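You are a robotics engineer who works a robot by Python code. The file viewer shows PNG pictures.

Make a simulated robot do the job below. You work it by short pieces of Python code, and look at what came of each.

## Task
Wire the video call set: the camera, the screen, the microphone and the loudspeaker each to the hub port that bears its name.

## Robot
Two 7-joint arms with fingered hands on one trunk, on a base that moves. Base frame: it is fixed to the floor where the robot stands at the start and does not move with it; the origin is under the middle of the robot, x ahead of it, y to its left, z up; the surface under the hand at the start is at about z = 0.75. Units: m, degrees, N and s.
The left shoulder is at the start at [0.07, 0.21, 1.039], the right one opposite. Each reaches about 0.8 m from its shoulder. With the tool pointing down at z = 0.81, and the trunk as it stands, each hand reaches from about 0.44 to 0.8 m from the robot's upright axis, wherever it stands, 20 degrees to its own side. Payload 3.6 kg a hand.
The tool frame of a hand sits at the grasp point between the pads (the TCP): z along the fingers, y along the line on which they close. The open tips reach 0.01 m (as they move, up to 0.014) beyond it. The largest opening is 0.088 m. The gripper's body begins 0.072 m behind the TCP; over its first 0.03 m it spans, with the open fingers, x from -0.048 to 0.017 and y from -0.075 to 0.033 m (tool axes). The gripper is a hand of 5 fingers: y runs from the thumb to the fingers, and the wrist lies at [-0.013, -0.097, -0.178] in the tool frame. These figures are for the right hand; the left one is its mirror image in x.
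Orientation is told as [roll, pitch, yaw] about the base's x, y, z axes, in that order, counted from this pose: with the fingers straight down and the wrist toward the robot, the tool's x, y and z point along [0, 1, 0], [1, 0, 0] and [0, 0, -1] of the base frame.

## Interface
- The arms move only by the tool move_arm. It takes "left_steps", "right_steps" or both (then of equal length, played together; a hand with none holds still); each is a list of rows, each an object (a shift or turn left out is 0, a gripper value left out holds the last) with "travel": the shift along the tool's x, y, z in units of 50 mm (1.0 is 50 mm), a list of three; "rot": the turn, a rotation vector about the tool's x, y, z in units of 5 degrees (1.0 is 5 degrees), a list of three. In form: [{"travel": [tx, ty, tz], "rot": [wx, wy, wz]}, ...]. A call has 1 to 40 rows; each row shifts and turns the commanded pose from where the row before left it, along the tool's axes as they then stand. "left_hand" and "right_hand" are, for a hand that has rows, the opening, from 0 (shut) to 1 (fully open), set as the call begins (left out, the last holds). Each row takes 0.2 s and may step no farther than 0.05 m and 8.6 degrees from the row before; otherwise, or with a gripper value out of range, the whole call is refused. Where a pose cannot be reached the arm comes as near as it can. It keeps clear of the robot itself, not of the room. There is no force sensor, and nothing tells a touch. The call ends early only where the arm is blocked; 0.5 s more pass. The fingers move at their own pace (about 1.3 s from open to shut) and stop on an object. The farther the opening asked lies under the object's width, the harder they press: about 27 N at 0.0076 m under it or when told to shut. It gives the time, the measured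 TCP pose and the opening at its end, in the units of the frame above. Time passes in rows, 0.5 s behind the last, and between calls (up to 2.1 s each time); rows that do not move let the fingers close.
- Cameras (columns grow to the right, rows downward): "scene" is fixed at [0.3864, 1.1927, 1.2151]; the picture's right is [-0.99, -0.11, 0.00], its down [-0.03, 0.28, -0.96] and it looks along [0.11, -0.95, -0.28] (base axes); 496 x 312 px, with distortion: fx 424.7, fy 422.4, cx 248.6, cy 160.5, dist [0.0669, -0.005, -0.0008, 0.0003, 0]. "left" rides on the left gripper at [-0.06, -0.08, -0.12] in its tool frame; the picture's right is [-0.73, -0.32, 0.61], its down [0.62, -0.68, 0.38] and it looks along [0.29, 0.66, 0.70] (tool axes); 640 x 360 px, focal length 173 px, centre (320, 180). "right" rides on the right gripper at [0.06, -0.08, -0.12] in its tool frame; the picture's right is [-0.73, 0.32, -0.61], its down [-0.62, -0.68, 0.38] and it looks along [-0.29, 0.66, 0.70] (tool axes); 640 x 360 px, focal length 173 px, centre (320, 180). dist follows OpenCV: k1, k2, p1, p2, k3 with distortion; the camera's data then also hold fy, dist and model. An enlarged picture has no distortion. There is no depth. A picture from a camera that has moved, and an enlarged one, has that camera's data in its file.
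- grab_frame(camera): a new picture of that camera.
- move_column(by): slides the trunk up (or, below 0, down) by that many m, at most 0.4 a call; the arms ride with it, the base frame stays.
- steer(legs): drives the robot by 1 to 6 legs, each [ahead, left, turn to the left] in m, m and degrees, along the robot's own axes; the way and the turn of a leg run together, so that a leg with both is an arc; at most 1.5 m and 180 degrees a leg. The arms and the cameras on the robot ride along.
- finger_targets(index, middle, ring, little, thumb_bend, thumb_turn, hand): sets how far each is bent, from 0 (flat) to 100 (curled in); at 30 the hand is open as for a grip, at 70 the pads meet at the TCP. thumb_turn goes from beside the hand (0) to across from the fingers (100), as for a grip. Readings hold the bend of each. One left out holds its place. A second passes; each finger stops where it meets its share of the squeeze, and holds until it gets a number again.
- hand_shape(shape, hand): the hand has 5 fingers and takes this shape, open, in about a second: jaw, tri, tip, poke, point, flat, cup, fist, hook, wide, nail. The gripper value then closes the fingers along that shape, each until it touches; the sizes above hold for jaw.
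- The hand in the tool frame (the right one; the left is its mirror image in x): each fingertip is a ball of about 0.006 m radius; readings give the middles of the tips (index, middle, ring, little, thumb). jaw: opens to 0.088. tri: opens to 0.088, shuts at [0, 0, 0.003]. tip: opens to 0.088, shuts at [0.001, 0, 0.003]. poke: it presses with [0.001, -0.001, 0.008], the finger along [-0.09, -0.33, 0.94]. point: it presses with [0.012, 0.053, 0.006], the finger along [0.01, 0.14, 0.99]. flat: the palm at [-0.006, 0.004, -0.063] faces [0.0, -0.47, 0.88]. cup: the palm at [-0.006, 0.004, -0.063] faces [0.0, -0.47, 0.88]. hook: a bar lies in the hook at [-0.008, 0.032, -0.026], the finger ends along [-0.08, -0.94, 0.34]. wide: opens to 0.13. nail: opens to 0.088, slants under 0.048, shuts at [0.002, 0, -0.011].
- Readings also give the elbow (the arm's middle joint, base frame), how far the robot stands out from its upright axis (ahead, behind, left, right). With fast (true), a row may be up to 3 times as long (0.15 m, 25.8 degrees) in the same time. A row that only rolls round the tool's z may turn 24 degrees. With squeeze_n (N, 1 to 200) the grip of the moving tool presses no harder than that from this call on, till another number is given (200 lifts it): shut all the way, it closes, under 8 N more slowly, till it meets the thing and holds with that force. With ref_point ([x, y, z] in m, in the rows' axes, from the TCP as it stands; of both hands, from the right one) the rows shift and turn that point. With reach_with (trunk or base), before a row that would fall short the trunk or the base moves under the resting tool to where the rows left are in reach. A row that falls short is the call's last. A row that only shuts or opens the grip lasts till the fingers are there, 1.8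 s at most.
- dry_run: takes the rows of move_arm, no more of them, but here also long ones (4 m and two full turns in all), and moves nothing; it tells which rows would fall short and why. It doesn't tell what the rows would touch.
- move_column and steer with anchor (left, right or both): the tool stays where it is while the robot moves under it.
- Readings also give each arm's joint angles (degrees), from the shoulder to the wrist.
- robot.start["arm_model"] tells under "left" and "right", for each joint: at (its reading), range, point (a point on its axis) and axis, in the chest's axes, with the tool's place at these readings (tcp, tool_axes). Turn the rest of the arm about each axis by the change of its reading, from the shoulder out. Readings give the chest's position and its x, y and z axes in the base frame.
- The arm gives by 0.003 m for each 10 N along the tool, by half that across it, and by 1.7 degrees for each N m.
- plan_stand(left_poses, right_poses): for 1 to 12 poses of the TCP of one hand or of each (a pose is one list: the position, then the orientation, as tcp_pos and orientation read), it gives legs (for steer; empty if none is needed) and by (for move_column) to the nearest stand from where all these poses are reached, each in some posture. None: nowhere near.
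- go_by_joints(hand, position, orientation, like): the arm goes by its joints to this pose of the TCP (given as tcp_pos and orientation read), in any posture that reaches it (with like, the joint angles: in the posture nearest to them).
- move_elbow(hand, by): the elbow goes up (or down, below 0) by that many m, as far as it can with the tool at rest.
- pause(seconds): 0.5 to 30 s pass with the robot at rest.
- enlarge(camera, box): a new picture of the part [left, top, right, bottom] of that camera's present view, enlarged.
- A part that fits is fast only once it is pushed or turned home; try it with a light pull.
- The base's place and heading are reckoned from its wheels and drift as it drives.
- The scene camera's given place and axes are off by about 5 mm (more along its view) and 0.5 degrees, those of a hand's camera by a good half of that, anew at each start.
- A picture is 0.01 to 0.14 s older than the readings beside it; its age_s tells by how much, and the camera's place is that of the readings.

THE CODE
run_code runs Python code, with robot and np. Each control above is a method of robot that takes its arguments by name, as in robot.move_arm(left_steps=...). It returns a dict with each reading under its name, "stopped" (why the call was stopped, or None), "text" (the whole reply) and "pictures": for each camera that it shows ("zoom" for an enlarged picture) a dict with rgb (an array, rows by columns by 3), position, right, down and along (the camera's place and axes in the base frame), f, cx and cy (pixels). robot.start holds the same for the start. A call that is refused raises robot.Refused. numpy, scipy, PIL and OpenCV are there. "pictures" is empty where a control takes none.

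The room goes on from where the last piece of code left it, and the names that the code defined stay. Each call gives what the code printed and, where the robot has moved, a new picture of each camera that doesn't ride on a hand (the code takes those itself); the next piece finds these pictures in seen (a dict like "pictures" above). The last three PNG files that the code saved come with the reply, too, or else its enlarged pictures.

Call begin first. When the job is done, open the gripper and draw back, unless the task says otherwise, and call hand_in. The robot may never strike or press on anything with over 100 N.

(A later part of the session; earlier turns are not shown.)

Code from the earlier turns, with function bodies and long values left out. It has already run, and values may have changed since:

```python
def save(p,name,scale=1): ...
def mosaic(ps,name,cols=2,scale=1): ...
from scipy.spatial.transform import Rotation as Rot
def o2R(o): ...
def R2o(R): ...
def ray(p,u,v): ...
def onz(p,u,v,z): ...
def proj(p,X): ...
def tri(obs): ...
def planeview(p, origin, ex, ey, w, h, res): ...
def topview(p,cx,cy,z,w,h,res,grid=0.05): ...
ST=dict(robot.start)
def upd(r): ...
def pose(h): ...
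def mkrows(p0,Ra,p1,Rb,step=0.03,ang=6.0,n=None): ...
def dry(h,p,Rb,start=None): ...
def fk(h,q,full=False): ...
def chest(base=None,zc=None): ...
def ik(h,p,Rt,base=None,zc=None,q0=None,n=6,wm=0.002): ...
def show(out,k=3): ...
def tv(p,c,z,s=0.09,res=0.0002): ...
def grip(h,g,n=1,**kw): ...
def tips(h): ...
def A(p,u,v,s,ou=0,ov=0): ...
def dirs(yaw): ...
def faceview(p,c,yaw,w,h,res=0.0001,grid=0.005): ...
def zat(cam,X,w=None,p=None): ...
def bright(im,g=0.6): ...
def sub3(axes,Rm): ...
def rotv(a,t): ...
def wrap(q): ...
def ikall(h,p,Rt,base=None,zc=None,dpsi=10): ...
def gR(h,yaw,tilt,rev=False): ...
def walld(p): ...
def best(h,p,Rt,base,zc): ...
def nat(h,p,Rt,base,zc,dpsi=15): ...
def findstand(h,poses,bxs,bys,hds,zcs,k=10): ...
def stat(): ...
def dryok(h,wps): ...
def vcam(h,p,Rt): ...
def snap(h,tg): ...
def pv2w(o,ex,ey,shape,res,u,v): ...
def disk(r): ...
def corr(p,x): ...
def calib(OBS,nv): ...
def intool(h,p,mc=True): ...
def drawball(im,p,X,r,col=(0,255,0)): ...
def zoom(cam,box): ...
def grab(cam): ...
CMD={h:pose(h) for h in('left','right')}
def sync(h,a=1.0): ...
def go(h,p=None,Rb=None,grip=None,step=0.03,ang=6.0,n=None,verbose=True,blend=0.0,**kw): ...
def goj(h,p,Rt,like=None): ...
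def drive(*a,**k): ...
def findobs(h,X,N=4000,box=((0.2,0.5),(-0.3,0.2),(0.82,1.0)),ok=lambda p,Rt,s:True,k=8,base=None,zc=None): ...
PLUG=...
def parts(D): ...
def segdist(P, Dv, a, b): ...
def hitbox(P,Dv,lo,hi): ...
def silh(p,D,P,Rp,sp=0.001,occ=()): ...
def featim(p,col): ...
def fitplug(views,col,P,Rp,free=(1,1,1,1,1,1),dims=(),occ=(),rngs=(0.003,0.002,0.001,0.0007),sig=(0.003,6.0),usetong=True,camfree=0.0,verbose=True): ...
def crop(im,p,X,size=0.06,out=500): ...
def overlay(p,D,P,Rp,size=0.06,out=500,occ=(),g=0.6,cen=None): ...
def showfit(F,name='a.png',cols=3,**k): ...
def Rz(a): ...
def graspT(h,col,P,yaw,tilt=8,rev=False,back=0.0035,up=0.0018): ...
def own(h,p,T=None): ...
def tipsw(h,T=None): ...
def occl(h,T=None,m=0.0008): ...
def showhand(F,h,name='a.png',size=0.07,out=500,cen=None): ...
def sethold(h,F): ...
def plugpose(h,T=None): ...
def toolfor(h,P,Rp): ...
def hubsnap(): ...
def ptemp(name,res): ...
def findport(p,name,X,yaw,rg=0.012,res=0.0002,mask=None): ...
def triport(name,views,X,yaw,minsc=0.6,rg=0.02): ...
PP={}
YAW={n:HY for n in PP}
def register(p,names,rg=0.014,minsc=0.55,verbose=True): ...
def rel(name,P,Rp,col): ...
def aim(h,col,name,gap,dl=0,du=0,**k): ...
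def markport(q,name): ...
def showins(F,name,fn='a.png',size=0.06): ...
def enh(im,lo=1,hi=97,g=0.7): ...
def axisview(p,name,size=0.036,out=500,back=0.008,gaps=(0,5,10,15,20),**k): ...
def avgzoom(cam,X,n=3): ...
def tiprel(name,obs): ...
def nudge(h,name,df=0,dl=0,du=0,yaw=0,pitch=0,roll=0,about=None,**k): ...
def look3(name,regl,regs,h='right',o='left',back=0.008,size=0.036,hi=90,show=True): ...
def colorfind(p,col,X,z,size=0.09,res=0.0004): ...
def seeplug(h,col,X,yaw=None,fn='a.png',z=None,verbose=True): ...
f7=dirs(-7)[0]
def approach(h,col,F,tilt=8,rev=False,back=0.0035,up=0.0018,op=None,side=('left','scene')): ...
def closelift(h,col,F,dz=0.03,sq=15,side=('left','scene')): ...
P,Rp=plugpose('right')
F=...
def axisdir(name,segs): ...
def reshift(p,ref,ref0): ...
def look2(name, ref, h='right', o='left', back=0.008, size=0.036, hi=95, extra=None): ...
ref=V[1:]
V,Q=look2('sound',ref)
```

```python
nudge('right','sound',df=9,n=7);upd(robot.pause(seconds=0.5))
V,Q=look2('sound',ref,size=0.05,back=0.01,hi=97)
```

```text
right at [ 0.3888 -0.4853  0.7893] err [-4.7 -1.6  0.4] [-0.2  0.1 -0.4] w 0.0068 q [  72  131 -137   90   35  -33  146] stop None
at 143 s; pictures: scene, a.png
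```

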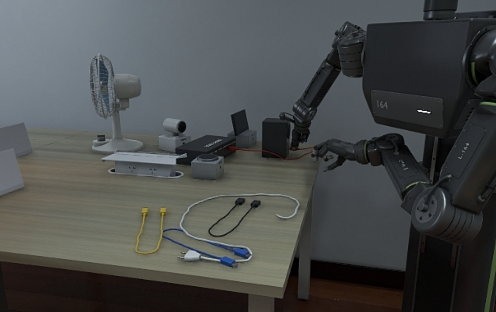

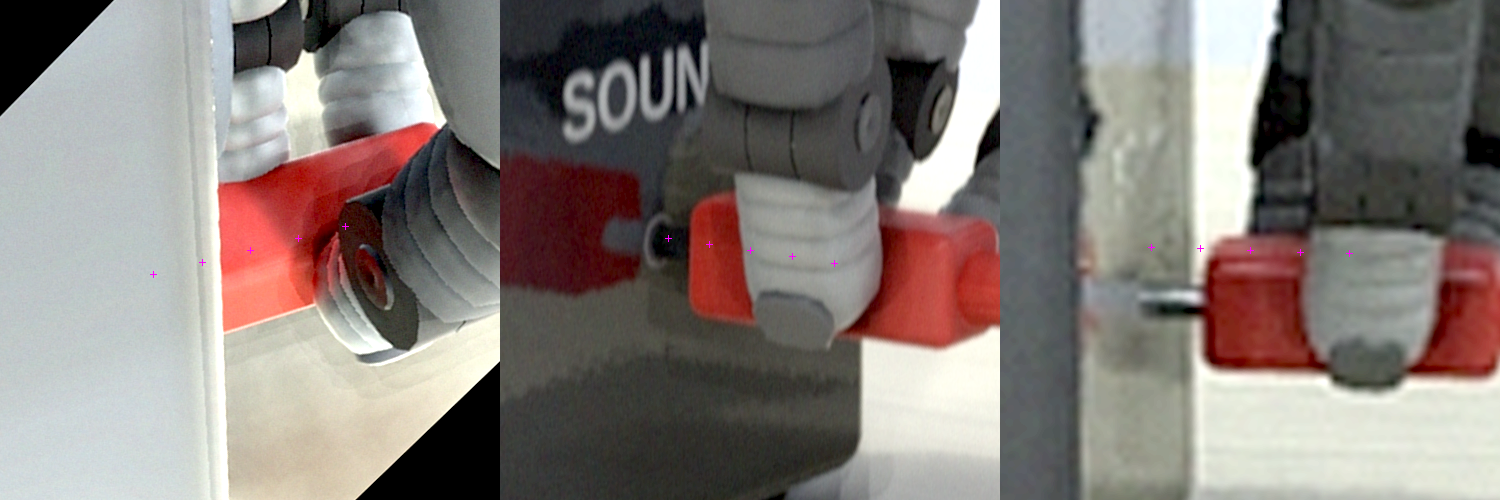

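```python
c=PP['sound']+[0,0,0.06]
a=zat('scene',c);b=zat('left',c+[0,0,-0.01],140);
mosaic([crop(bright(a['rgb']),a,c,0.2,700),crop(bright(b['rgb']),b,c,0.2,700)],'a.png',2);save(grab('right'),'r.png',2);tips('right')
```

```text
right tri w 0.0068 bend [68.0, 68.0, 100.0, 100.0, 66.0, 100.0] tips [[0.0071, 0.0078, 0.0039], [-0.0099, 0.0096, 0.003], [-0.0212, -0.0038, -0.0547], [-0.0313, -0.0041, -0.0584], [-0.002, -0.0097, 0.0012]]
at 143 s; pictures: a.png, r.png
```

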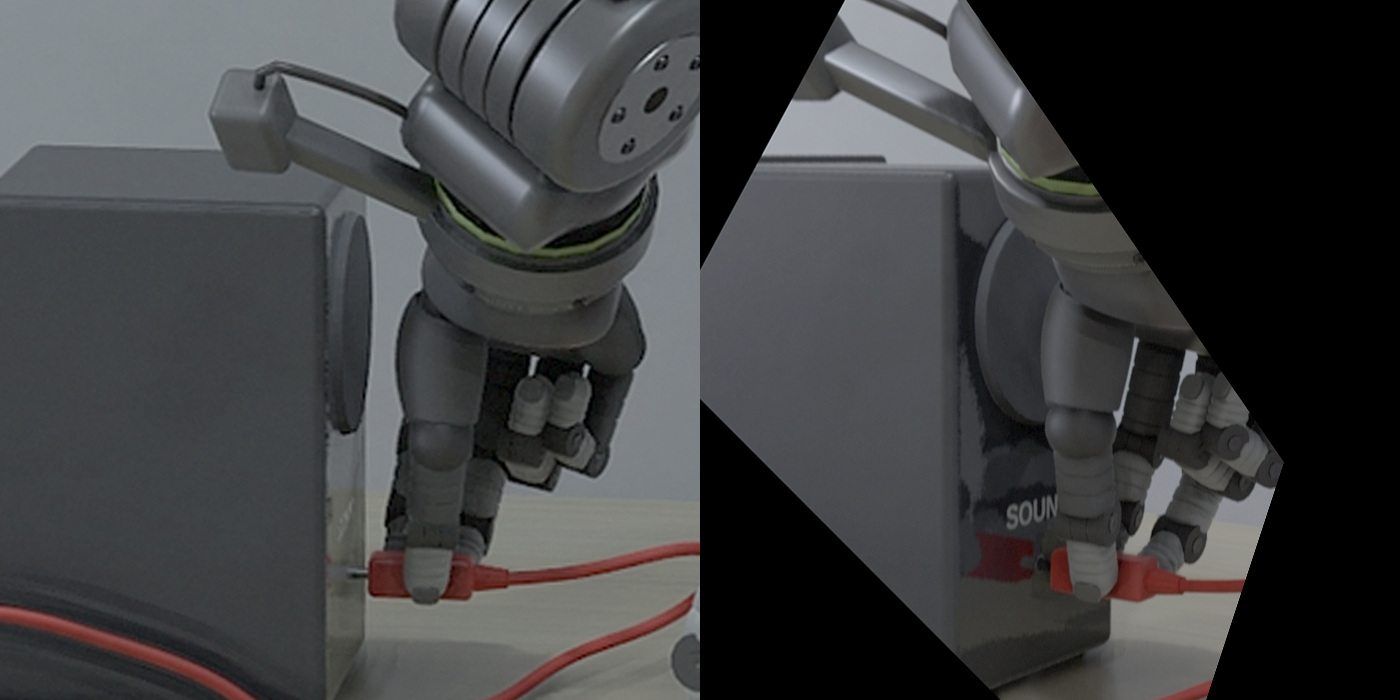

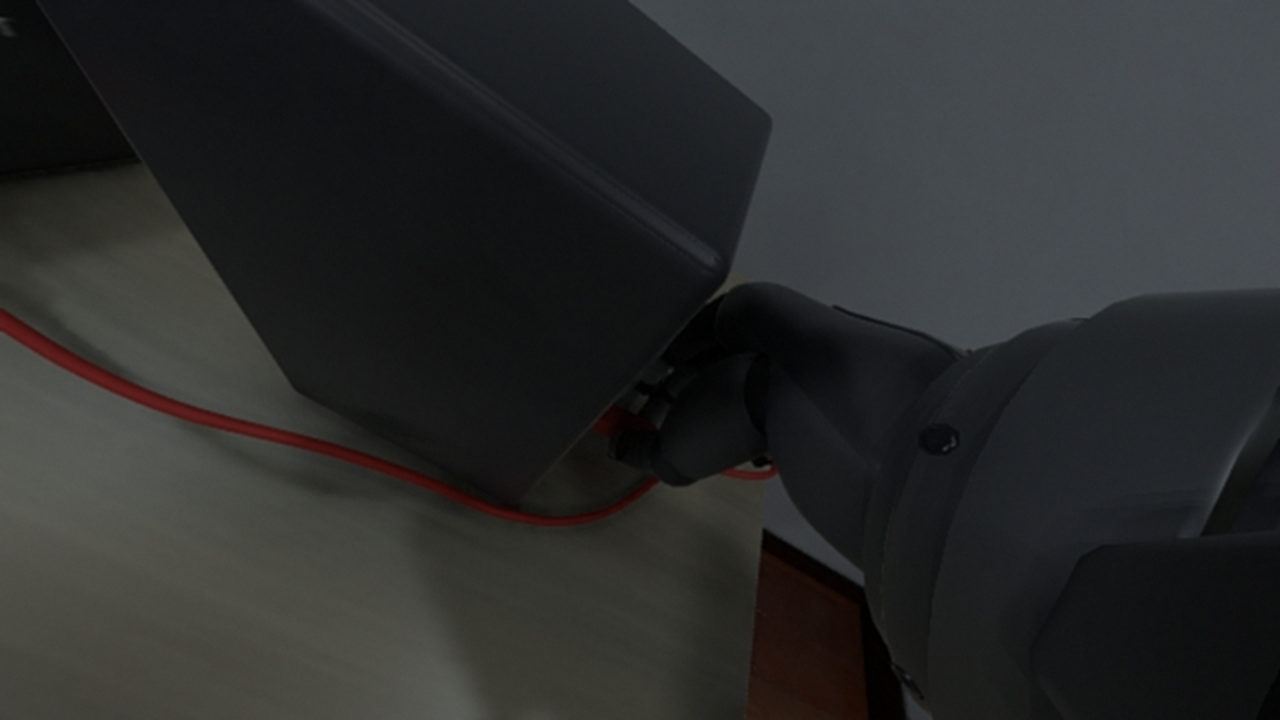

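```python
nudge('right','sound',df=4,n=4);upd(robot.pause(seconds=0.5))
V,Q=look2('sound',ref,size=0.05,back=0.01,hi=97);tips('right')
```

```text
right at [ 0.3909 -0.4855  0.7893] err [-6.6 -1.3  0.4] [-0.2  0.2 -0.4] w 0.0061 q [  72  130 -137   90   36  -33  145] stop None
!!! OFF []
right tri w 0.0061 bend [68.0, 68.0, 100.0, 100.0, 66.0, 100.0] tips [[0.0071, 0.0078, 0.0039], [-0.0076, 0.0094, 0.0026], [-0.0212, -0.0038, -0.0547], [-0.0313, -0.0041, -0.0584], [-0.002, -0.0097, 0.0012]]
at 144 s; pictures: scene, a.png
```

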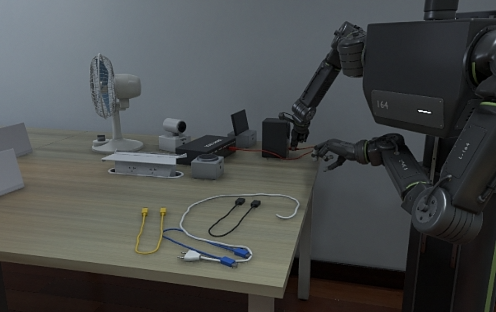

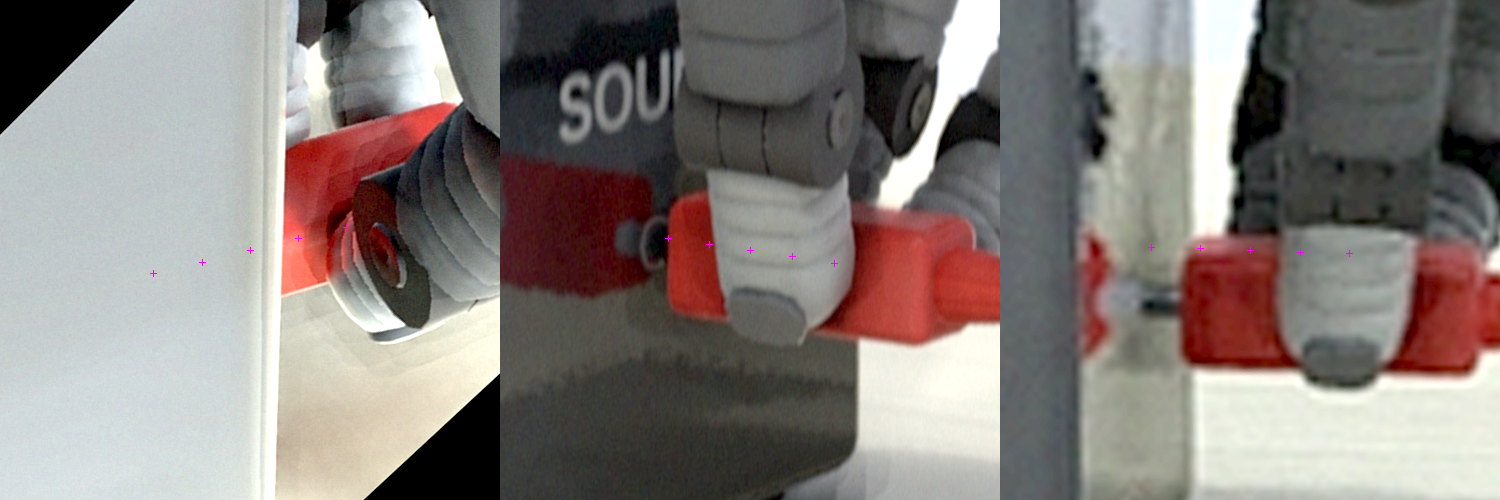

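```python
CMD['right']=(CMD['right'][0]+np.array([0.0066,0.0013,-0.0004]),Rot.from_rotvec([0.2,-0.2,0.4],degrees=True).as_matrix()@CMD['right'][1])
TOL=[0.006]
def go(h,p=None,Rb=None,grip=None,step=0.03,ang=6.0,n=None,verbose=True,blend=0.0,tol=0.006,**kw):
    p0,Ra=CMD[h]
    p=p0.copy() if p is None else np.array(p,float)
    Rb=Ra if Rb is None else (o2R(Rb) if np.ndim(Rb)==1 else Rb)
    rows=mkrows(p0,Ra,p,Rb,step,ang,n)
    while rows:
        a={h+'_steps':rows[:40]};rows=rows[40:]
        if grip is not None: a[h+'_hand']=float(grip)
        r=upd(robot.move_arm(**a,**kw))
        if r['stopped']: break
    p1,R1=pose(h);CMD[h]=(p,Rb);ea=Rot.from_matrix(R1@Rb.T).as_rotvec(degrees=True)
    bad=r['stopped'] or np.linalg.norm(p1-p)>tol or np.linalg.norm(ea)>2
    if verbose or bad: print(h,'at',p1,'err',np.round((p1-p)*1000,1),np.round(ea,1),'w',ST[h+'_gripper_width'],'q',np.round(ST[h+'_joint angles']).astype(int),'stop',r['stopped'])
    if bad:
        print('!!! OFF',[l for l in r['text'].split('\n') if 'short' in l or 'block' in l]);sync(h);raise RuntimeError('move off')
    elif blend: sync(h,blend)
    return not bad
nudge('right','sound',df=3.5,n=4,tol=0.02);upd(robot.pause(seconds=0.5))
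V,Q=look2('sound',ref,size=0.05,back=0.01,hi=97);tips('right')
```

```text
right at [ 0.3944 -0.4846  0.7908] err [-6.6  0.   1.9] [-0.2  0.2 -0.3] w 0.0052 q [  72  130 -137   90   36  -33  145] stop None
right tri w 0.0059 bend [68.0, 68.0, 100.0, 100.0, 67.0, 100.0] tips [[0.0071, 0.0078, 0.0039], [-0.0072, 0.0088, 0.003], [-0.0212, -0.0038, -0.0547], [-0.0313, -0.0041, -0.0584], [-0.0019, -0.0116, 0.0031]]
at 146 s; pictures: scene, a.png
```

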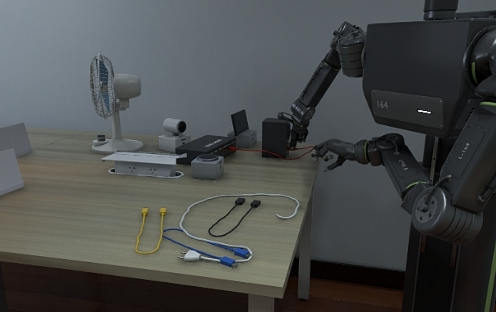

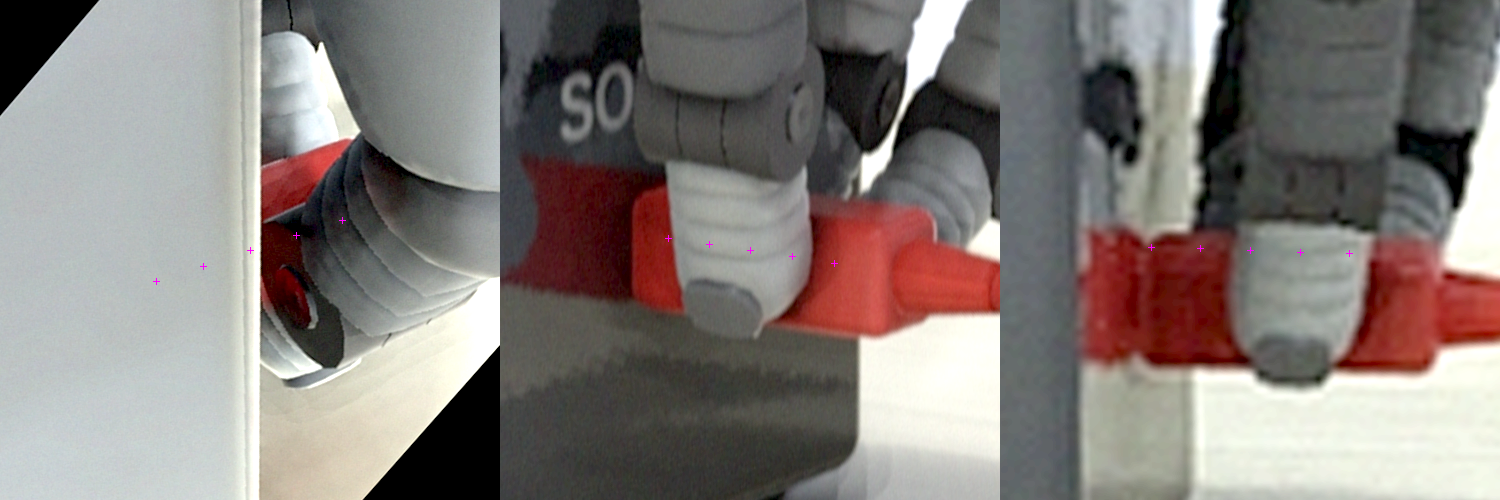

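```python
nudge('right','sound',df=2,n=3,tol=0.02);upd(robot.pause(seconds=0.5))
V,Q1=look2('sound',ref,size=0.05,back=0.01,hi=97)
nudge('right','sound',df=-9.0,n=6,tol=0.02);upd(robot.pause(seconds=0.5))
V,Q=look2('sound',ref,size=0.05,back=0.01,hi=97);tips('right')
mosaic([Q1[1],Q1[2],Q[1],Q[2]],'a.png',2)
```

```text
right at [ 0.3973 -0.4852  0.7897] err [-5.7 -0.3  0.8] [-0.3  0.3 -0.3] w 0.0059 q [  72  130 -137   89   37  -33  145] stop None
right at [ 0.3948 -0.4847  0.7897] err [ 0.8 -0.9  0.8] [-0.3  0.1 -0.1] w 0.0055 q [  72  131 -137   90   35  -33  145] stop None
right tri w 0.0055 bend [66.0, 68.0, 100.0, 100.0, 67.0, 100.0] tips [[0.0071, 0.0092, 0.0038], [-0.0065, 0.009, 0.0031], [-0.0212, -0.0038, -0.0547], [-0.0313, -0.0041, -0.0584], [0.0024, -0.0095, 0.0034]]
at 149 s; pictures: scene, a.png
```

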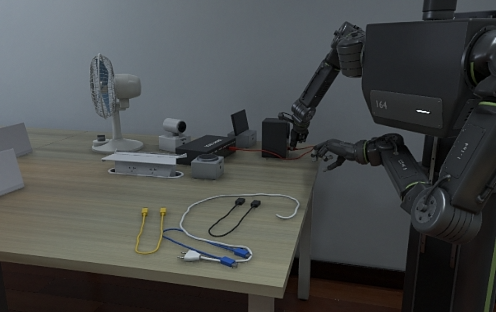

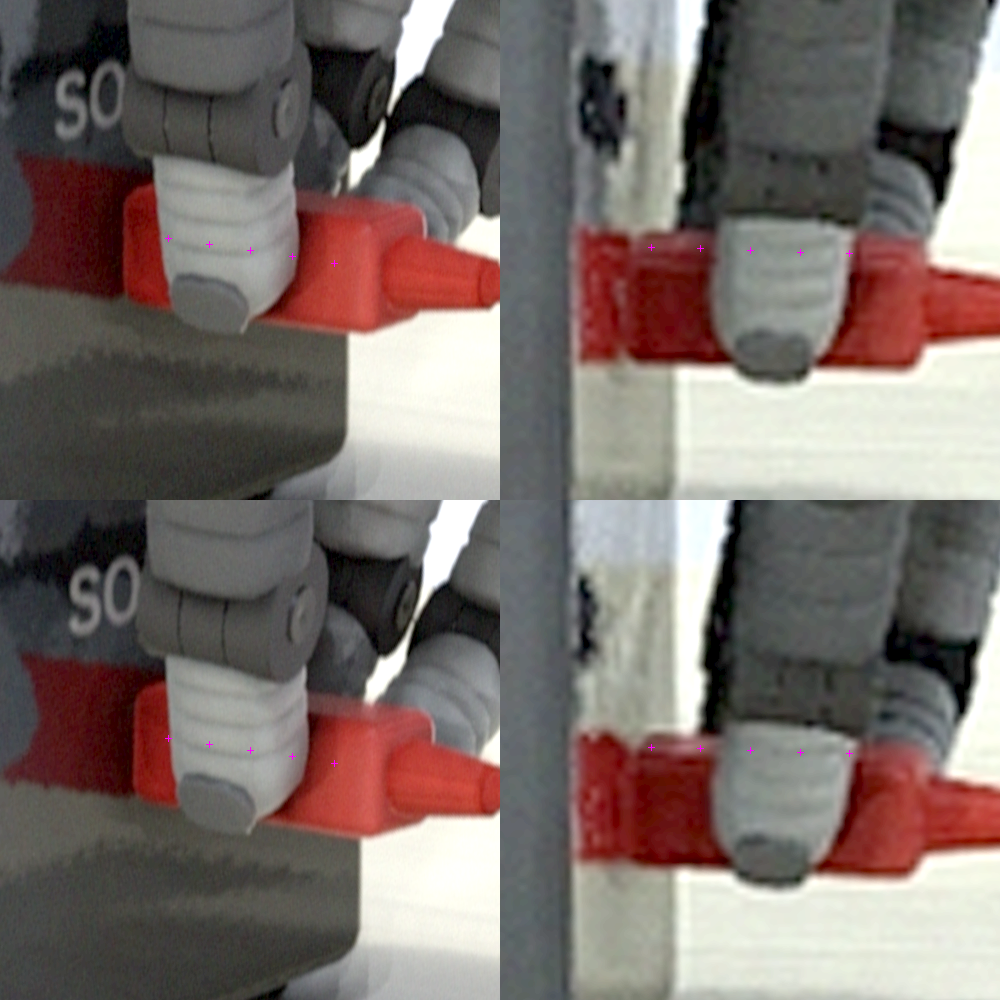

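```python
nudge('right','sound',df=1.5,n=2,tol=0.02)
grip('right',0.24);grip('right',0.24,2);tips('right')
nudge('right','sound',df=-4,du=16,n=3);nudge('right','sound',df=-30,du=50,n=4)
go('right',[0.36,-0.36,0.92],gR('right',5,8),blend=0.3)
c=PP['sound']-f7*0.015
a=zat('scene',c);b=zat('left',c);d=zat('scene',PP['hSPK']);e=zat('left',PP['hSPK'])
mosaic([crop(bright(a['rgb']),a,c,0.07,500),crop(bright(b['rgb']),b,c,0.07,500),crop(bright(d['rgb']),d,PP['hSPK'],0.07,500)],'a.png',3);save(grab('right'),'r.png',2)
```

```text
right at [ 0.3946 -0.4843  0.7894] err [-0.9 -0.3  0.5] [-0.2  0.1 -0.1] w 0.0055 q [  72  131 -137   90   35  -33  145] stop None
right tri w 0.022 bend [60.0, 60.0, 95.0, 96.0, 61.0, 100.0] tips [[0.0068, 0.017, 0.0036], [-0.0082, 0.0169, 0.0028], [-0.0213, -0.0062, -0.0452], [-0.0307, -0.0073, -0.0518], [0.0001, -0.0176, 0.0029]]
right at [ 0.3916 -0.4832  0.8049] err [ 0.1  0.3 -0. ] [-0.1  0.1 -0.3] w 0.022 q [  69  132 -134   93   36  -33  144] stop None
right at [ 0.3602 -0.4802  0.8557] err [-1.6 -0.4  0.8] [-0.2  0.1 -0.3] w 0.022 q [  60  140 -128  101   39  -31  141] stop None
right at [ 0.36   -0.358   0.9209] err [0.  2.  0.9] [ 0.1 -0.1 -0.1] w 0.022 q [  30  147 -116  131   19  -33  166] stop None
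at 156 s; pictures: scene, a.png, r.png
```

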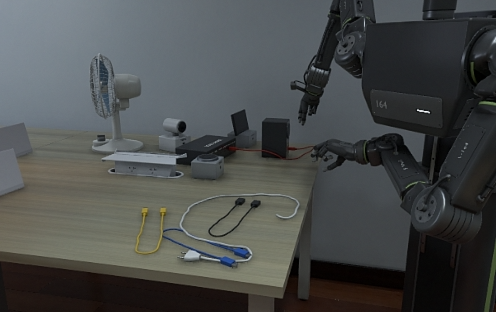

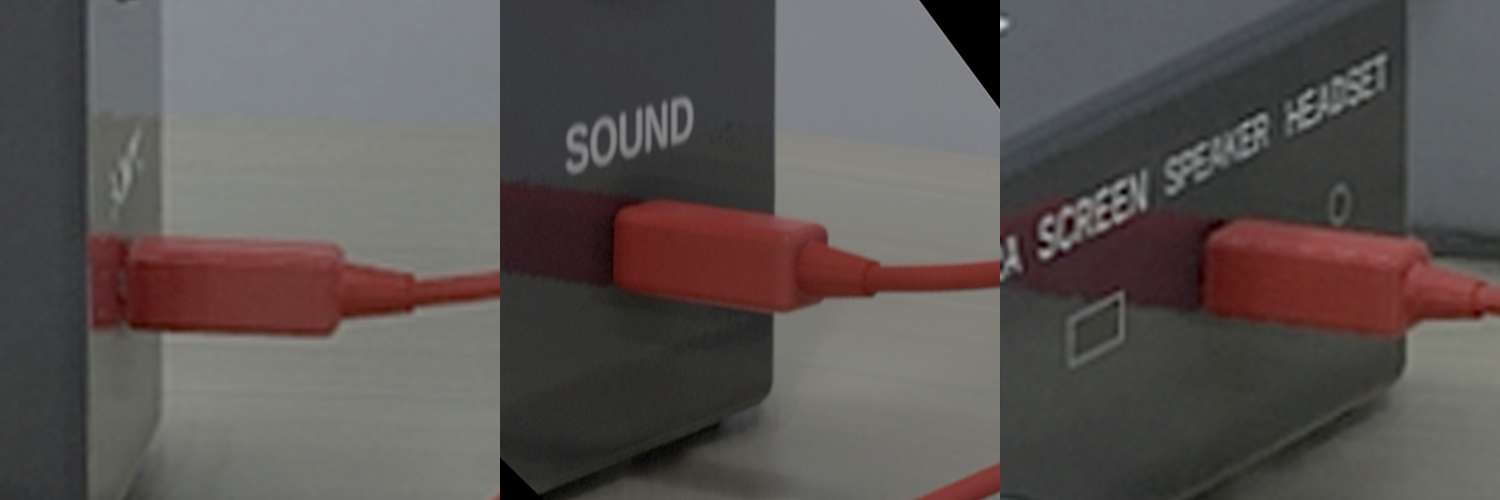

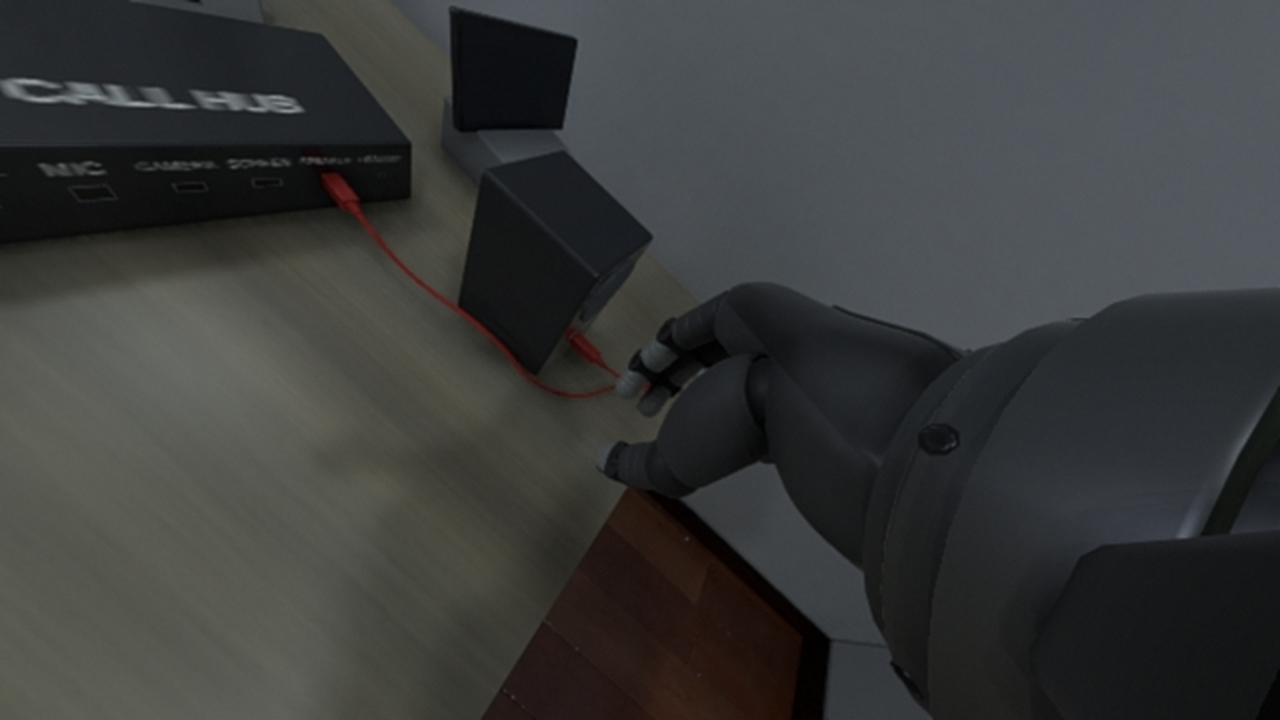

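```python
pB=np.array([0.733,0.149,0.762])
w=[([0.50,-0.22,0.95],o2R([0,0,-50])),([0.66,0.0,0.92],o2R([0,0,-10])),(pB+[0,-0.05,0.06],gR('right',-76,8,True)),(pB,gR('right',-76,8,True)),(pB+[0,0,0.05],gR('right',-76,8,True)),([0.62,-0.02,0.80],gR('right',-30,8,True)),([0.55,-0.12,0.80],gR('right',15,8,True)),([0.55,-0.12,0.762],gR('right',15,8,True))]
for i in range(len(w)): print(i,dryok('right',w[:i+1])[:220])
for nm,yw,P_ in (('voice',-8,[0.615,-0.193,0.786]),('stage',15,[0.55,-0.12,0.762]),('stage30',30,[0.55,-0.12,0.762]),('hMIC',-16,[0.66,-0.342,0.786])):
    print(nm);show([s for s in ikall('right',P_,gR('right',yw,8)) if s['q'][5]<0 and s['q'][2]<0 and s['q'][1]>0],3)
```

```text
0 every row is in reach
1 every row is in reach
2 every row is in reach
3 right hand would fall short: row 4 (row 4: joint 1, 2 at its end (1 is at the shoulder); short by 0.056 m and 0.0 degrees; another posture of the arm reaches the last pose; with reach_with the robot looks for a place fro
4 right hand would fall short: row 4, 5 (row 4: joint 1, 2 at its end (1 is at the shoulder); short by 0.056 m and 0.0 degrees; another posture of the arm reaches the last pose; with reach_with the robot looks for a place 
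5 right hand would fall short: row 4, 5 (row 4: joint 1, 2 at its end (1 is at the shoulder); short by 0.056 m and 0.0 degrees; another posture of the arm reaches the last pose; with reach_with the robot looks for a place 
6 right hand would fall short: row 4, 5 (row 4: joint 1, 2 at its end (1 is at the shoulder); short by 0.056 m and 0.0 degrees; another posture of the arm reaches the last pose; with reach_with the robot looks for a place 
7 right hand would fall short: row 4, 5 (row 4: joint 1, 2 at its end (1 is at the shoulder); short by 0.056 m and 0.0 degrees; another posture of the arm reaches the last pose; with reach_with the robot looks for a place 
voice
[-37.  97. -10.  99.  61. -72. 163.] e 0.000 0.0 marg 9 elb [ 0.44 -0.21  1.18]
[-45. 105. -10.  99.  66. -65. 167.] e 0.000 0.0 marg 5 elb [ 0.46 -0.19  1.2 ]
[  59.   91. -100.   99.   56.  -79.  159.] e 0.000 0.0 marg 2 elb [ 0.42 -0.23  1.15]
stage
[ -62.  121.  -10.  119.   44.  -57. -168.] e 0.000 0.0 marg 4 elb [ 0.5  -0.12  1.22]
[-54.  96.  -2. 119.  38. -75. 171.] e 0.000 0.0 marg 1 elb [ 0.44 -0.21  1.17]
[ -65.  130.  -13.  119.   44.  -51. -160.] e 0.000 0.0 marg 1 elb [ 0.52 -0.08  1.22]
stage30
[-18.  95. -40. 122.  26. -70. 162.] e 0.000 0.0 marg 10 elb [ 0.42 -0.22  1.17]
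[  90.   95. -143.  122.   24.  -74.  154.] e 0.000 0.0 marg 4 elb [ 0.39 -0.24  1.15]
[ -64.  127.  -17.  122.   27.  -54. -161.] e 0.000 0.0 marg 2 elb [ 0.51 -0.09  1.22]
hMIC
[ 50.  89. -96.  65.  70. -63. 136.] e 0.000 0.0 marg 18 elb [ 0.42 -0.22  1.14]
[-28.  85.  -9.  65.  63. -68. 134.] e 0.000 0.0 marg 13 elb [ 0.41 -0.23  1.13]
[-61. 101.  -2.  65.  85. -52. 139.] e 0.000 0.0 marg 5 elb [ 0.45 -0.2   1.17]
at 156 s; pictures: scene
```

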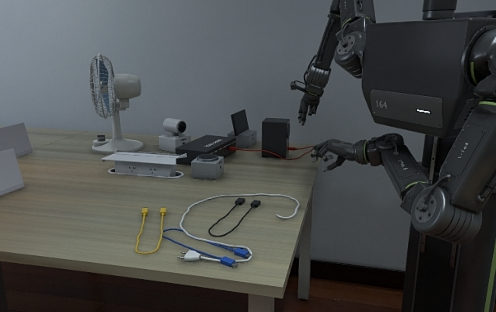

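```python
ps=[(pB,gR('right',-76,10,True)),([0.78,0.158,0.762],gR('right',-76,10,True)),([0.615,-0.193,0.786],gR('right',-8,10,True)),([0.56,-0.19,0.80],gR('right',-8,10,True)),([0.56,-0.3,0.762],gR('right',20,10,True))]
res=findstand('right',ps,(0.1,0.15,0.2),(-0.05,0.05,0.12),(-10,5,20,35),(1.1,1.17,1.25))
b=res[0]
for p,Rt in ps: show([s for s in ikall('right',p,Rt,b[1:4],b[4]) if s['q'][5]<0 and s['q'][2]<0 and s['q'][1]>0],2)
```

```text
(25, 0.15, 0.05, 20, 1.25, [27, 31, 48, 25, 27])
(21, 0.1, 0.05, 20, 1.17, [28, 33, 46, 33, 21])
(19, 0.2, 0.12, 5, 1.25, [26, 28, 46, 41, 19])
(18, 0.2, 0.12, 5, 1.17, [21, 25, 40, 29, 18])
(18, 0.1, 0.05, 20, 1.1, [25, 29, 31, 25, 18])
(17, 0.1, 0.05, 35, 1.1, [19, 25, 31, 23, 17])
(16, 0.2, 0.12, 5, 1.1, [20, 23, 29, 21, 16])
(16, 0.15, 0.12, 20, 1.1, [17, 22, 29, 26, 16])
(16, 0.15, 0.12, 5, 1.17, [25, 29, 40, 37, 16])
(16, 0.15, 0.05, 20, 1.1, [20, 24, 28, 16, 22])
[  67.   14. -116.   64.   33.  -54.   91.] e 0.000 0.0 marg 27 elb [ 0.56 -0.07  1.12]
[  62.   16. -106.   64.   28.  -57.   85.] e 0.000 0.0 marg 24 elb [ 0.55 -0.09  1.1 ]
[  60.    9. -100.   45.   32.  -49.   72.] e 0.000 0.0 marg 32 elb [ 0.54 -0.05  1.09]
[  64.    8. -110.   45.   38.  -47.   77.] e 0.000 0.0 marg 31 elb [ 0.55 -0.05  1.11]
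[-18.  71. -20.  96. 107. -31. -85.] e 0.000 0.0 marg 48 elb [ 0.38 -0.4   1.14]
[ -5.  77. -39.  96. 120. -24. -91.] e 0.000 0.0 marg 44 elb [ 0.4  -0.4   1.16]
[  -5.   87.  -51.  108.  139.  -10. -107.] e 0.000 0.0 marg 25 elb [ 0.4  -0.41  1.21]
[-42.  80.  -9. 108. 113. -17. -86.] e 0.000 0.0 marg 24 elb [ 0.37 -0.41  1.19]
[ -22.   74.  -22.   76.  132.  -54. -138.] e 0.000 0.0 marg 27 elb [ 0.37 -0.4   1.15]
[ -27.   68.   -9.   76.  122.  -59. -133.] e 0.000 0.0 marg 22 elb [ 0.36 -0.4   1.13]
at 156 s; pictures: none, as the robot has not moved
```

```python
w=[([0.42,0.15,0.93],[0,-30,-10]),([0.48,0.36,1.0],[0,-10,10])];t=dryok('left',w);print(t)
for p,o in w: go('left',p,o,blend=0.5)
go('right',[0.50,-0.22,0.97],[0,0,-50],blend=0.3)
p=[0.66,0.05,1.0];Rt=o2R([0,0,35])
o=[s for s in ikall('right',p,Rt) if s['q'][5]<0 and s['q'][2]<0];show(o,10)
goj('right',p,Rt,like=[85,45,-90,115,45,-60,50]);stat()
```

```text
left hand would fall short: row 1, 2 (row 1: the arm would meet the robot's body; short by 0.127 m and 12.0 degrees; another posture of the arm reaches the last pose; with reach_with the robot looks for a place from which the rows are in reach)
left at [0.3458 0.0569 0.8894] err [-74.2 -93.1 -40.6] [-2.4 -7.3 -9.5] w 0.0246 q [  23    0 -100  119  -37  -67   57] stop None
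!!! OFF ["left hand out of reach, approached as far as the arm can: row 3 (row 3: the arm would meet the robot's body; short by 0.017 m and 2.0 degrees)"]
Traceback (most recent call last):
  File "code69", line 3, in <module>
    for p,o in w: go('left',p,o,blend=0.5)
                  ~~^^^^^^^^^^^^^^^^^^^^^^
  File "code64", line 18, in go
    print('!!! OFF',[l for l in r['text'].split('\n') if 'short' in l or 'block' in l]);sync(h);raise RuntimeError('move off')
                                                                                                ^^^^^^^^^^^^^^^^^^^^^^^^^^^^^^
RuntimeError: move off
at 157 s; pictures: scene
```

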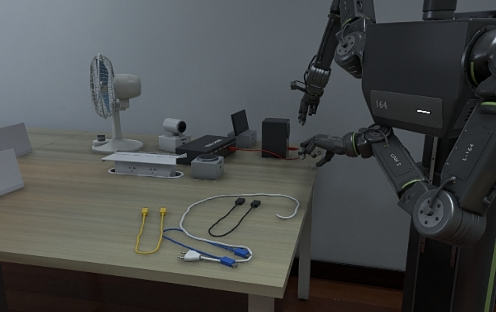

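```python
def path(h,wps,step=0.03,blend=0.3,**k):
    t=dryok(h,wps)
    if 'every row' not in t: raise RuntimeError(t[:300])
    for p,o in wps: go(h,p,o,step=step,blend=blend,**k)
for w in ([([0.40,0.3,0.89],[0,-35,5]),([0.45,0.40,1.0],[0,-15,15])],[([0.46,0.2,0.89],[0,-40,-10]),([0.48,0.40,1.0],[0,-20,10])],[([0.48,0.1,0.89],[0,-40,-10]),([0.48,0.40,1.0],[0,-20,10])]):
    print(dryok('left',w)[:200])
```

```text
left hand would fall short: row 1, 2 (row 1: the arm would meet the robot's body; short by 0.248 m and 25.0 degrees; another posture of the arm reaches the last pose; with reach_with the robot looks f
every row is in reach
every row is in reach
at 157 s; pictures: scene
```

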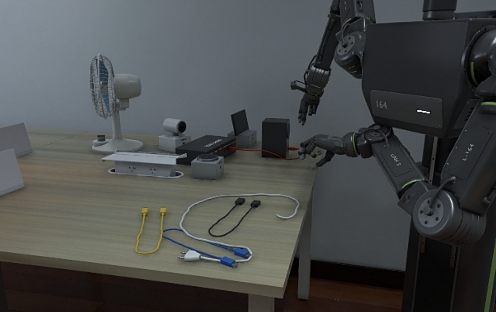

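```python
path('left',[([0.48,0.1,0.90],[0,-40,-10]),([0.48,0.40,1.0],[0,-20,10])])
path('right',[([0.50,-0.22,0.97],[0,0,-50])])
p=[0.66,0.05,1.0];Rt=o2R([0,0,35])
o=[s for s in ikall('right',p,Rt) if s['q'][5]<0 and s['q'][2]<0];show(o,10)
goj('right',p,Rt,like=[85,45,-90,115,45,-60,50]);stat()
```

```text
Traceback (most recent call last):
  File "code71", line 2, in <module>
    path('left',[([0.48,0.1,0.90],[0,-40,-10]),([0.48,0.40,1.0],[0,-20,10])])
    ~~~~^^^^^^^^^^^^^^^^^^^^^^^^^^^^^^^^^^^^^^^^^^^^^^^^^^^^^^^^^^^^^^^^^^^^^
  File "code70", line 4, in path
    if 'every row' not in t: raise RuntimeError(t[:300])
                             ^^^^^^^^^^^^^^^^^^^^^^^^^^^
RuntimeError: left hand would fall short: row 1, 2 (row 1: the arm would meet the robot's body; short by 0.139 m and 10.0 degrees; another posture of the arm reaches the last pose; with reach_with the robot looks for a place from which the rows are in reach)
at 157 s; pictures: scene
```

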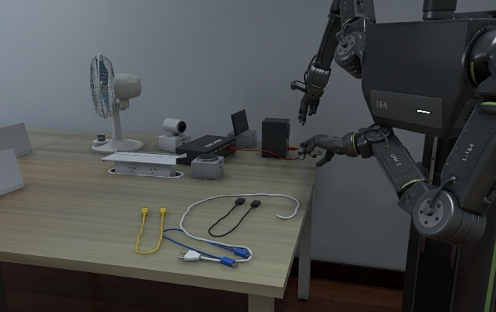

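```python
path('left',[([0.48,0.1,0.885],[0,-40,-10]),([0.48,0.40,1.0],[0,-20,10])])
path('right',[([0.50,-0.22,0.97],[0,0,-50])])
p=[0.66,0.05,1.0];Rt=o2R([0,0,35])
o=[s for s in ikall('right',p,Rt) if s['q'][5]<0 and s['q'][2]<0];show(o,10)
goj('right',p,Rt,like=[85,45,-90,115,45,-60,50]);stat()
```

```text
left at [0.4817 0.1021 0.8855] err [1.7 2.1 0.5] [ 0.1 -0.2 -0.1] w 0.0246 q [ 28  -6 -86 100 -34 -57  60] stop None
left at [0.4802 0.4002 1.0011] err [0.2 0.2 1.1] [-0.2 -0.2  0.1] w 0.0246 q [ 63  25 -70 122  23 -80  60] stop None
Traceback (most recent call last):
  File "code72", line 3, in <module>
    path('right',[([0.50,-0.22,0.97],[0,0,-50])])
    ~~~~^^^^^^^^^^^^^^^^^^^^^^^^^^^^^^^^^^^^^^^^^
  File "code70", line 4, in path
    if 'every row' not in t: raise RuntimeError(t[:300])
                             ^^^^^^^^^^^^^^^^^^^^^^^^^^^
RuntimeError: right hand would fall short: row 1 (row 1: joint 2, 7 at its end (1 is at the shoulder); short by 0.083 m and 14.0 degrees; another posture of the arm reaches the last pose; with reach_with the robot looks for a place from which the rows are in reach)
at 162 s; pictures: scene
```

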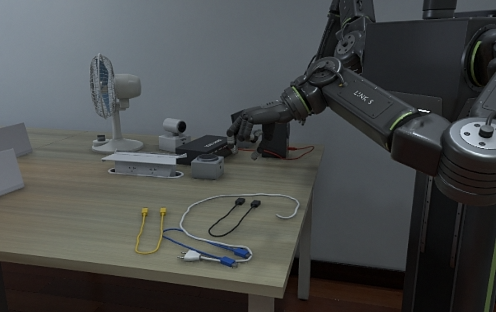

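```python
def firstok(h,alts,**k):
    for w in alts:
        t=dryok(h,w)
        if 'every row' in t:
            for p,o in w: go(h,p,o,**{'blend':0.3,**k})
            return True
        print('skip:',t[:130])
    raise RuntimeError('no route')
firstok('right',[[([0.50,-0.22,0.92],[0,0,-50]),([0.62,-0.08,0.98],[0,0,-10])],[([0.50,-0.25,0.92],[0,0,-60]),([0.62,-0.08,0.95],[0,0,-20])]])
p=[0.66,0.05,1.05];Rt=o2R([0,0,35])
o=[s for s in ikall('right',p,Rt) if s['q'][5]<0 and s['q'][2]<0];show(o,10);stat()
```

```text
right at [ 0.4999 -0.2202  0.9173] err [-0.1 -0.2 -2.7] [0.  0.3 0. ] w 0.022 q [ 16 136 -80 138  30 -43 145] stop None
right at [ 0.6186 -0.079   0.9807] err [-1.4  1.   0.7] [ 0.3 -0.2 -0.1] w 0.022 q [  8 136 -47 131  49 -30 107] stop None
[ 15. 114. -21. 116.  95. -41.  24.] e 0.000 0.0 marg 28 elb [ 0.39 -0.22  1.29]
[ 24. 106. -24. 116.  89. -50.  25.] e 0.000 0.0 marg 28 elb [ 0.39 -0.23  1.25]
[  8. 122. -21. 116. 101. -33.  22.] e 0.000 0.0 marg 25 elb [ 0.38 -0.2   1.32]
[ 42.  99. -36. 116.  85. -58.  24.] e 0.000 0.0 marg 23 elb [ 0.4  -0.24  1.21]
[  3. 130. -22. 116. 111. -24.  17.] e 0.000 0.0 marg 17 elb [ 0.38 -0.18  1.36]
[106.  95. -94. 116.  80. -67.  23.] e 0.000 0.0 marg 14 elb [ 0.41 -0.24  1.17]
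[ -2. 137. -24. 116. 127. -17.   5.] e 0.000 0.0 marg 10 elb [ 0.38 -0.15  1.39]
[ -6. 145. -27. 116. 161. -11. -24.] e 0.000 0.0 marg 2 elb [ 0.38 -0.11  1.41]
[ 164.  100. -146.  116.   76.  -76.   21.] e 0.000 0.0 marg 1 elb [ 0.41 -0.23  1.13]
left [0.4802, 0.4004, 1.001] [-0.3, -20.2, 10.2] q [63.6, 25.2, -70.0, 121.9, 22.8, -80.3, 60.5] elb [0.1426, 0.5971, 1.0518] w 0.0246
right [0.6186, -0.079, 0.9807] [0.3, -0.2, -10.1] q [8.1, 136.3, -47.4, 130.6, 49.1, -29.7, 106.7] elb [0.3497, -0.1785, 1.3775] w 0.022
base [0.0513, 0.1469, 35.1] chest [0.0535, 0.1456, 1.1687] t 167.0
at 167 s; pictures: scene
```

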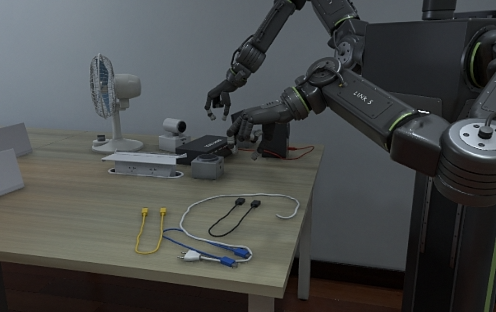

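```python
upd(robot.move_column(by=0.05));drive(0.15,0.05,15);stat()
firstok('left',[[([0.55,0.45,1.12],[0,-10,10])],[([0.58,0.42,1.08],[0,-20,0])]])
p=[0.70,0.02,0.98];Rt=gR('right',-76,10,True)
o=[s for s in ikall('right',p,Rt) if s['q'][5]<0 and s['q'][2]<0];show(o,10)
goj('right',p,Rt,like=[85,35,-110,100,40,-55,80])
w=[(pB+[0,-0.05,0.06],gR('right',-76,10,True)),(pB,gR('right',-76,10,True)),(pB+[0,0,0.05],gR('right',-76,10,True)),([0.62,-0.02,0.81],gR('right',-30,10,True)),([0.55,-0.18,0.80],gR('right',-8,10,True)),([0.62,-0.193,0.786],gR('right',-8,10,True))]
print(dryok('right',w));save(grab('right'),'r.png',2)
```

```text
base [0.1507, 0.0513, 14.9] stop None
left [0.6404, 0.1412, 1.0507] [-0.3, -20.1, -10.0] q [64.4, 25.4, -70.7, 121.9, 23.1, -80.1, 61.2] elb [0.3919, 0.4429, 1.1009] w 0.0246
right [0.6042, -0.354, 1.0311] [0.3, -0.1, -30.3] q [8.6, 136.3, -47.5, 130.7, 49.4, -30.0, 106.3] elb [0.3179, -0.3539, 1.4268] w 0.022
base [0.1507, 0.0513, 14.9] chest [0.1516, 0.0506, 1.2192] t 171.8
left at [0.5481 0.4513 1.1212] err [-1.9  1.3  1.2] [-0.4 -0.2  0.2] w 0.0246 q [ 86  79 -74 128  63 -67  49] stop None
[ 109.   40. -125.  115.   52.  -66.   87.] e 0.000 0.0 marg 15 elb [ 0.55 -0.24  1.29]
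[ 117.   34. -136.  115.   54.  -59.   92.] e 0.000 0.0 marg 11 elb [ 0.55 -0.22  1.32]
[  99.   44. -113.  115.   49.  -72.   81.] e 0.000 0.0 marg 9 elb [ 0.55 -0.26  1.25]
[ 123.   28. -145.  115.   56.  -52.   98.] e 0.000 0.0 marg 2 elb [ 0.54 -0.2   1.35]
[  88.   46. -100.  115.   45.  -79.   75.] e 0.000 0.0 marg 2 elb [ 0.55 -0.27  1.21]
right at [0.6992, 0.0209, 0.9791] [-9.9, 0.2, 14.0] q [107.0, 41.3, -122.5, 116.3, 51.1, -67.8, 85.4] elb [0.5509, -0.2484, 1.2777] stop None
every row is in reach
at 179 s; pictures: scene, r.png
```

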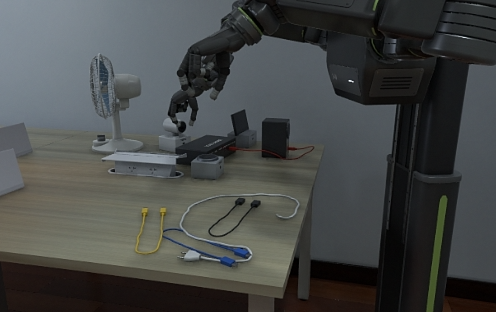

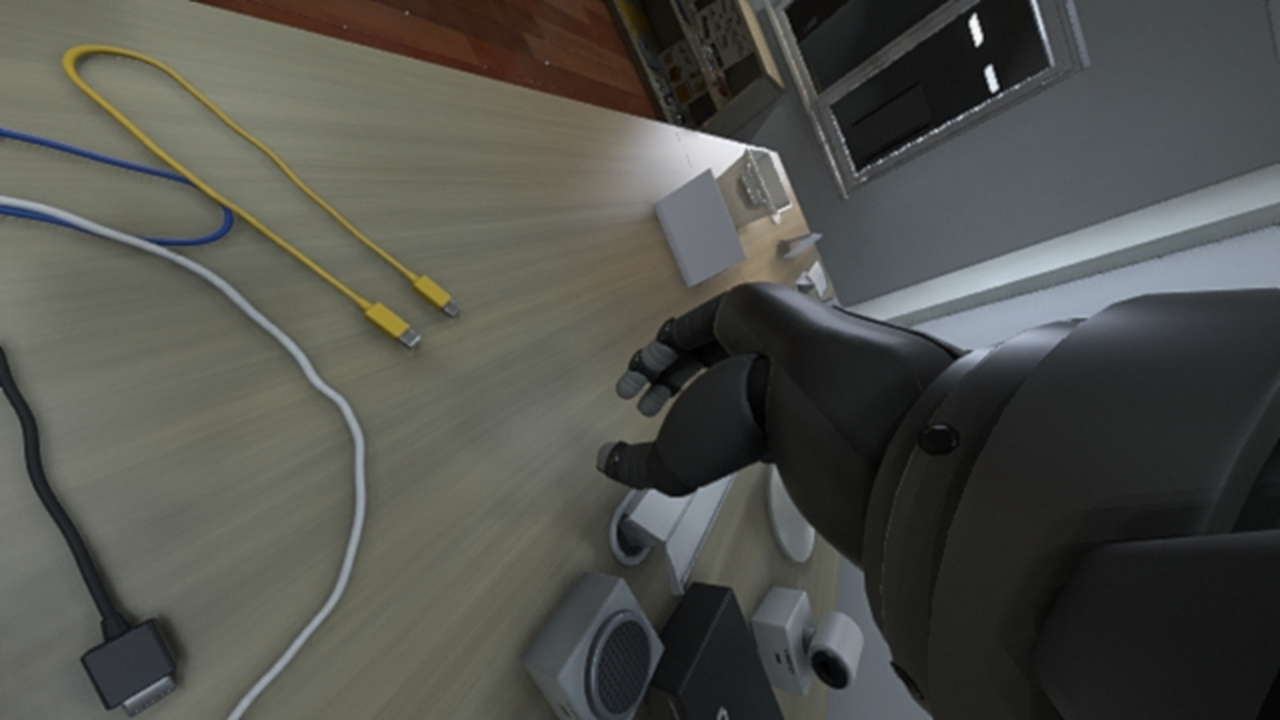

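```python
C=np.array([0.733,0.149,0.757])
v1=own('right',zat('right',C))
path('right',[(pB+[0,-0.05,0.06],gR('right',-76,10,True))]);upd(robot.pause(seconds=0.5))
v2=own('right',zat('right',C));v3=zat('scene',C)
c,yw=colorfind(v2,'yellow',C,0.757)[0];print(c,yw)
F=fitplug([v2,v1,v3],'yellow',c+dirs(yw)[0]*0.014,Rz(yw),free=(1,1,0,0,0,1),dims=('L','W','H'),usetong=False,camfree=0.004,rngs=(0.008,0.005,0.003,0.002,0.001,0.0007),occ=occl('right'))
showfit(F)
```

```text
right at [0.7313 0.0989 0.8232] err [-1.7 -0.1  1.2] [-0.1  0.3  0. ] w 0.022 q [  85   20 -123   86   41  -58   92] stop None
[0.7331 0.1465 0.757 ] -72.65345036080672
yellow P [0.7364 0.1336 0.757 ] ypr [-74.8   0.    0. ] n [57 59 63] med 0.02 {'L': np.float64(0.0269), 'W': np.float64(0.0147), 'H': np.float64(0.0117)} [-0.   0.  -1.  -0.1  6.2 -3.5]
at 182 s; pictures: scene, a.png
```

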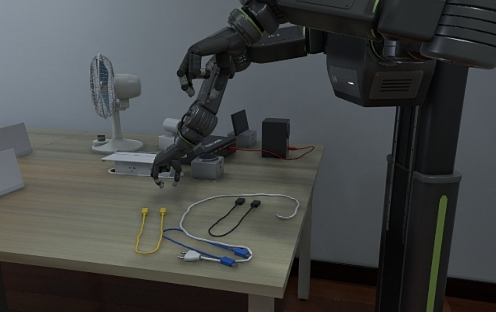

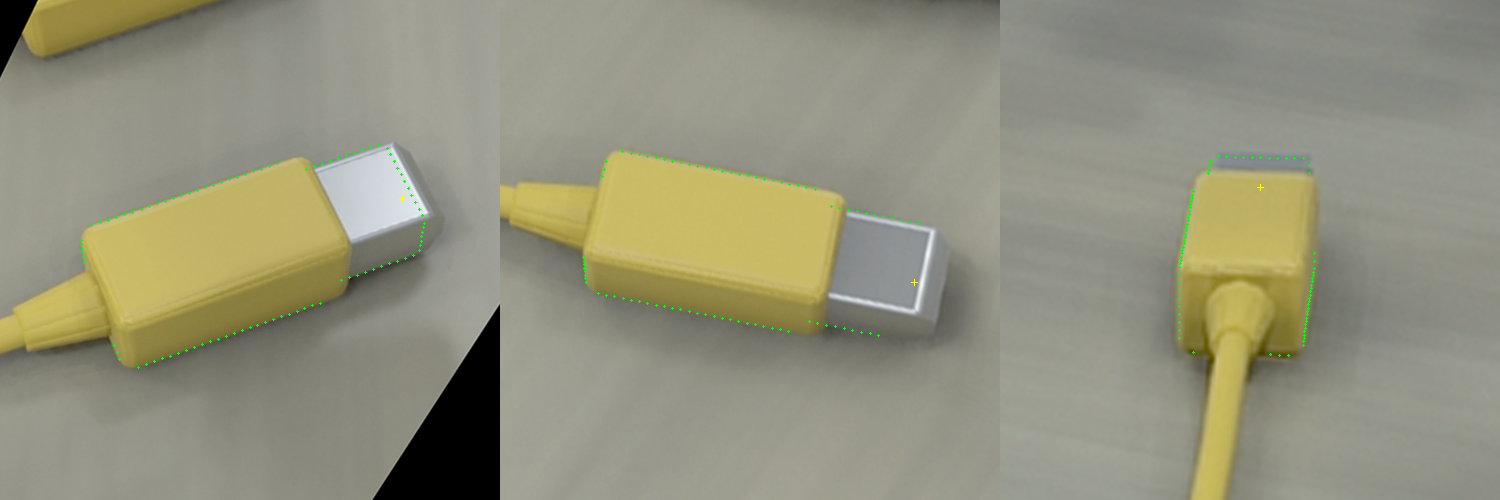

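```python
PLUG['yellow'].update(L=0.0295,W=0.015,H=0.012,Lt=0.012)
for c_ in('black','blue'): PLUG[c_]['L']=0.0295
_silh=silh
def silh(p,D,P,Rp,sp=0.001,occ=()):
    o=_silh(p,D,P,Rp,sp,occ)
    return [s for s in o if s[0]==0 or (s[2]-s[1]==4 and (Rp.T@(s[4]-P))[0]<D['Lt']-0.0025)]
_occl=occl
def occl(h,T=None,m=0.0008):
    o=_occl(h,T,m);p0,Ra=T or CMD[h];a=o[-1][1];o.append((a,p0+Ra@[0,-0.03,-0.085],0.0135+m));return o
F=seeplug('right','yellow',c,-74.8,fn=None)
F=approach('right','yellow',F,tilt=10,rev=True,back=0.004,up=0.0016,side=('scene',))
```

```text
yellow P [0.7369 0.131  0.757 ] ypr [-75.5   0.    0. ] n [63] med 0.18 {} 
right at [0.7313 0.1504 0.7828] err [-0.8  0.7  1.2] [-0.2 -0.  -0.1] w 0.0237 q [  76   10 -120   71   40  -56   90] stop None
yellow P [0.7362 0.1321 0.757 ] ypr [-76.   0.   0.] n [55] med 0.13 {} 
right at [0.7322 0.1509 0.7677] err [0.7 0.1 0.1] [-0.1  0.1 -0. ] w 0.0237 q [  72   10 -117   67   37  -57   88] stop None
yellow P [0.7355 0.1318 0.757 ] ypr [-75.9   0.    0. ] n [46] med 0.06 {} 
right at [0.73   0.1512 0.7616] err [-0.8  0.7  0. ] [-0.1  0.1 -0.1] w 0.0237 q [  71   10 -117   66   37  -56   88] stop None
yellow P [0.736 0.132 0.757] ypr [-75.8   0.    0. ] n [45] med 0.05 {} 
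left over [0.5 0.2 0. ]
right tri w 0.0237 bend [59.0, 59.0, 95.0, 96.0, 60.0, 100.0] tips [[0.0078, 0.0177, 0.0029], [-0.0095, 0.0188, 0.0023], [-0.0213, -0.0062, -0.0452], [-0.0307, -0.0073, -0.0518], [0.0004, -0.0188, 0.0027]]
at 185 s; pictures: scene, a.png
```

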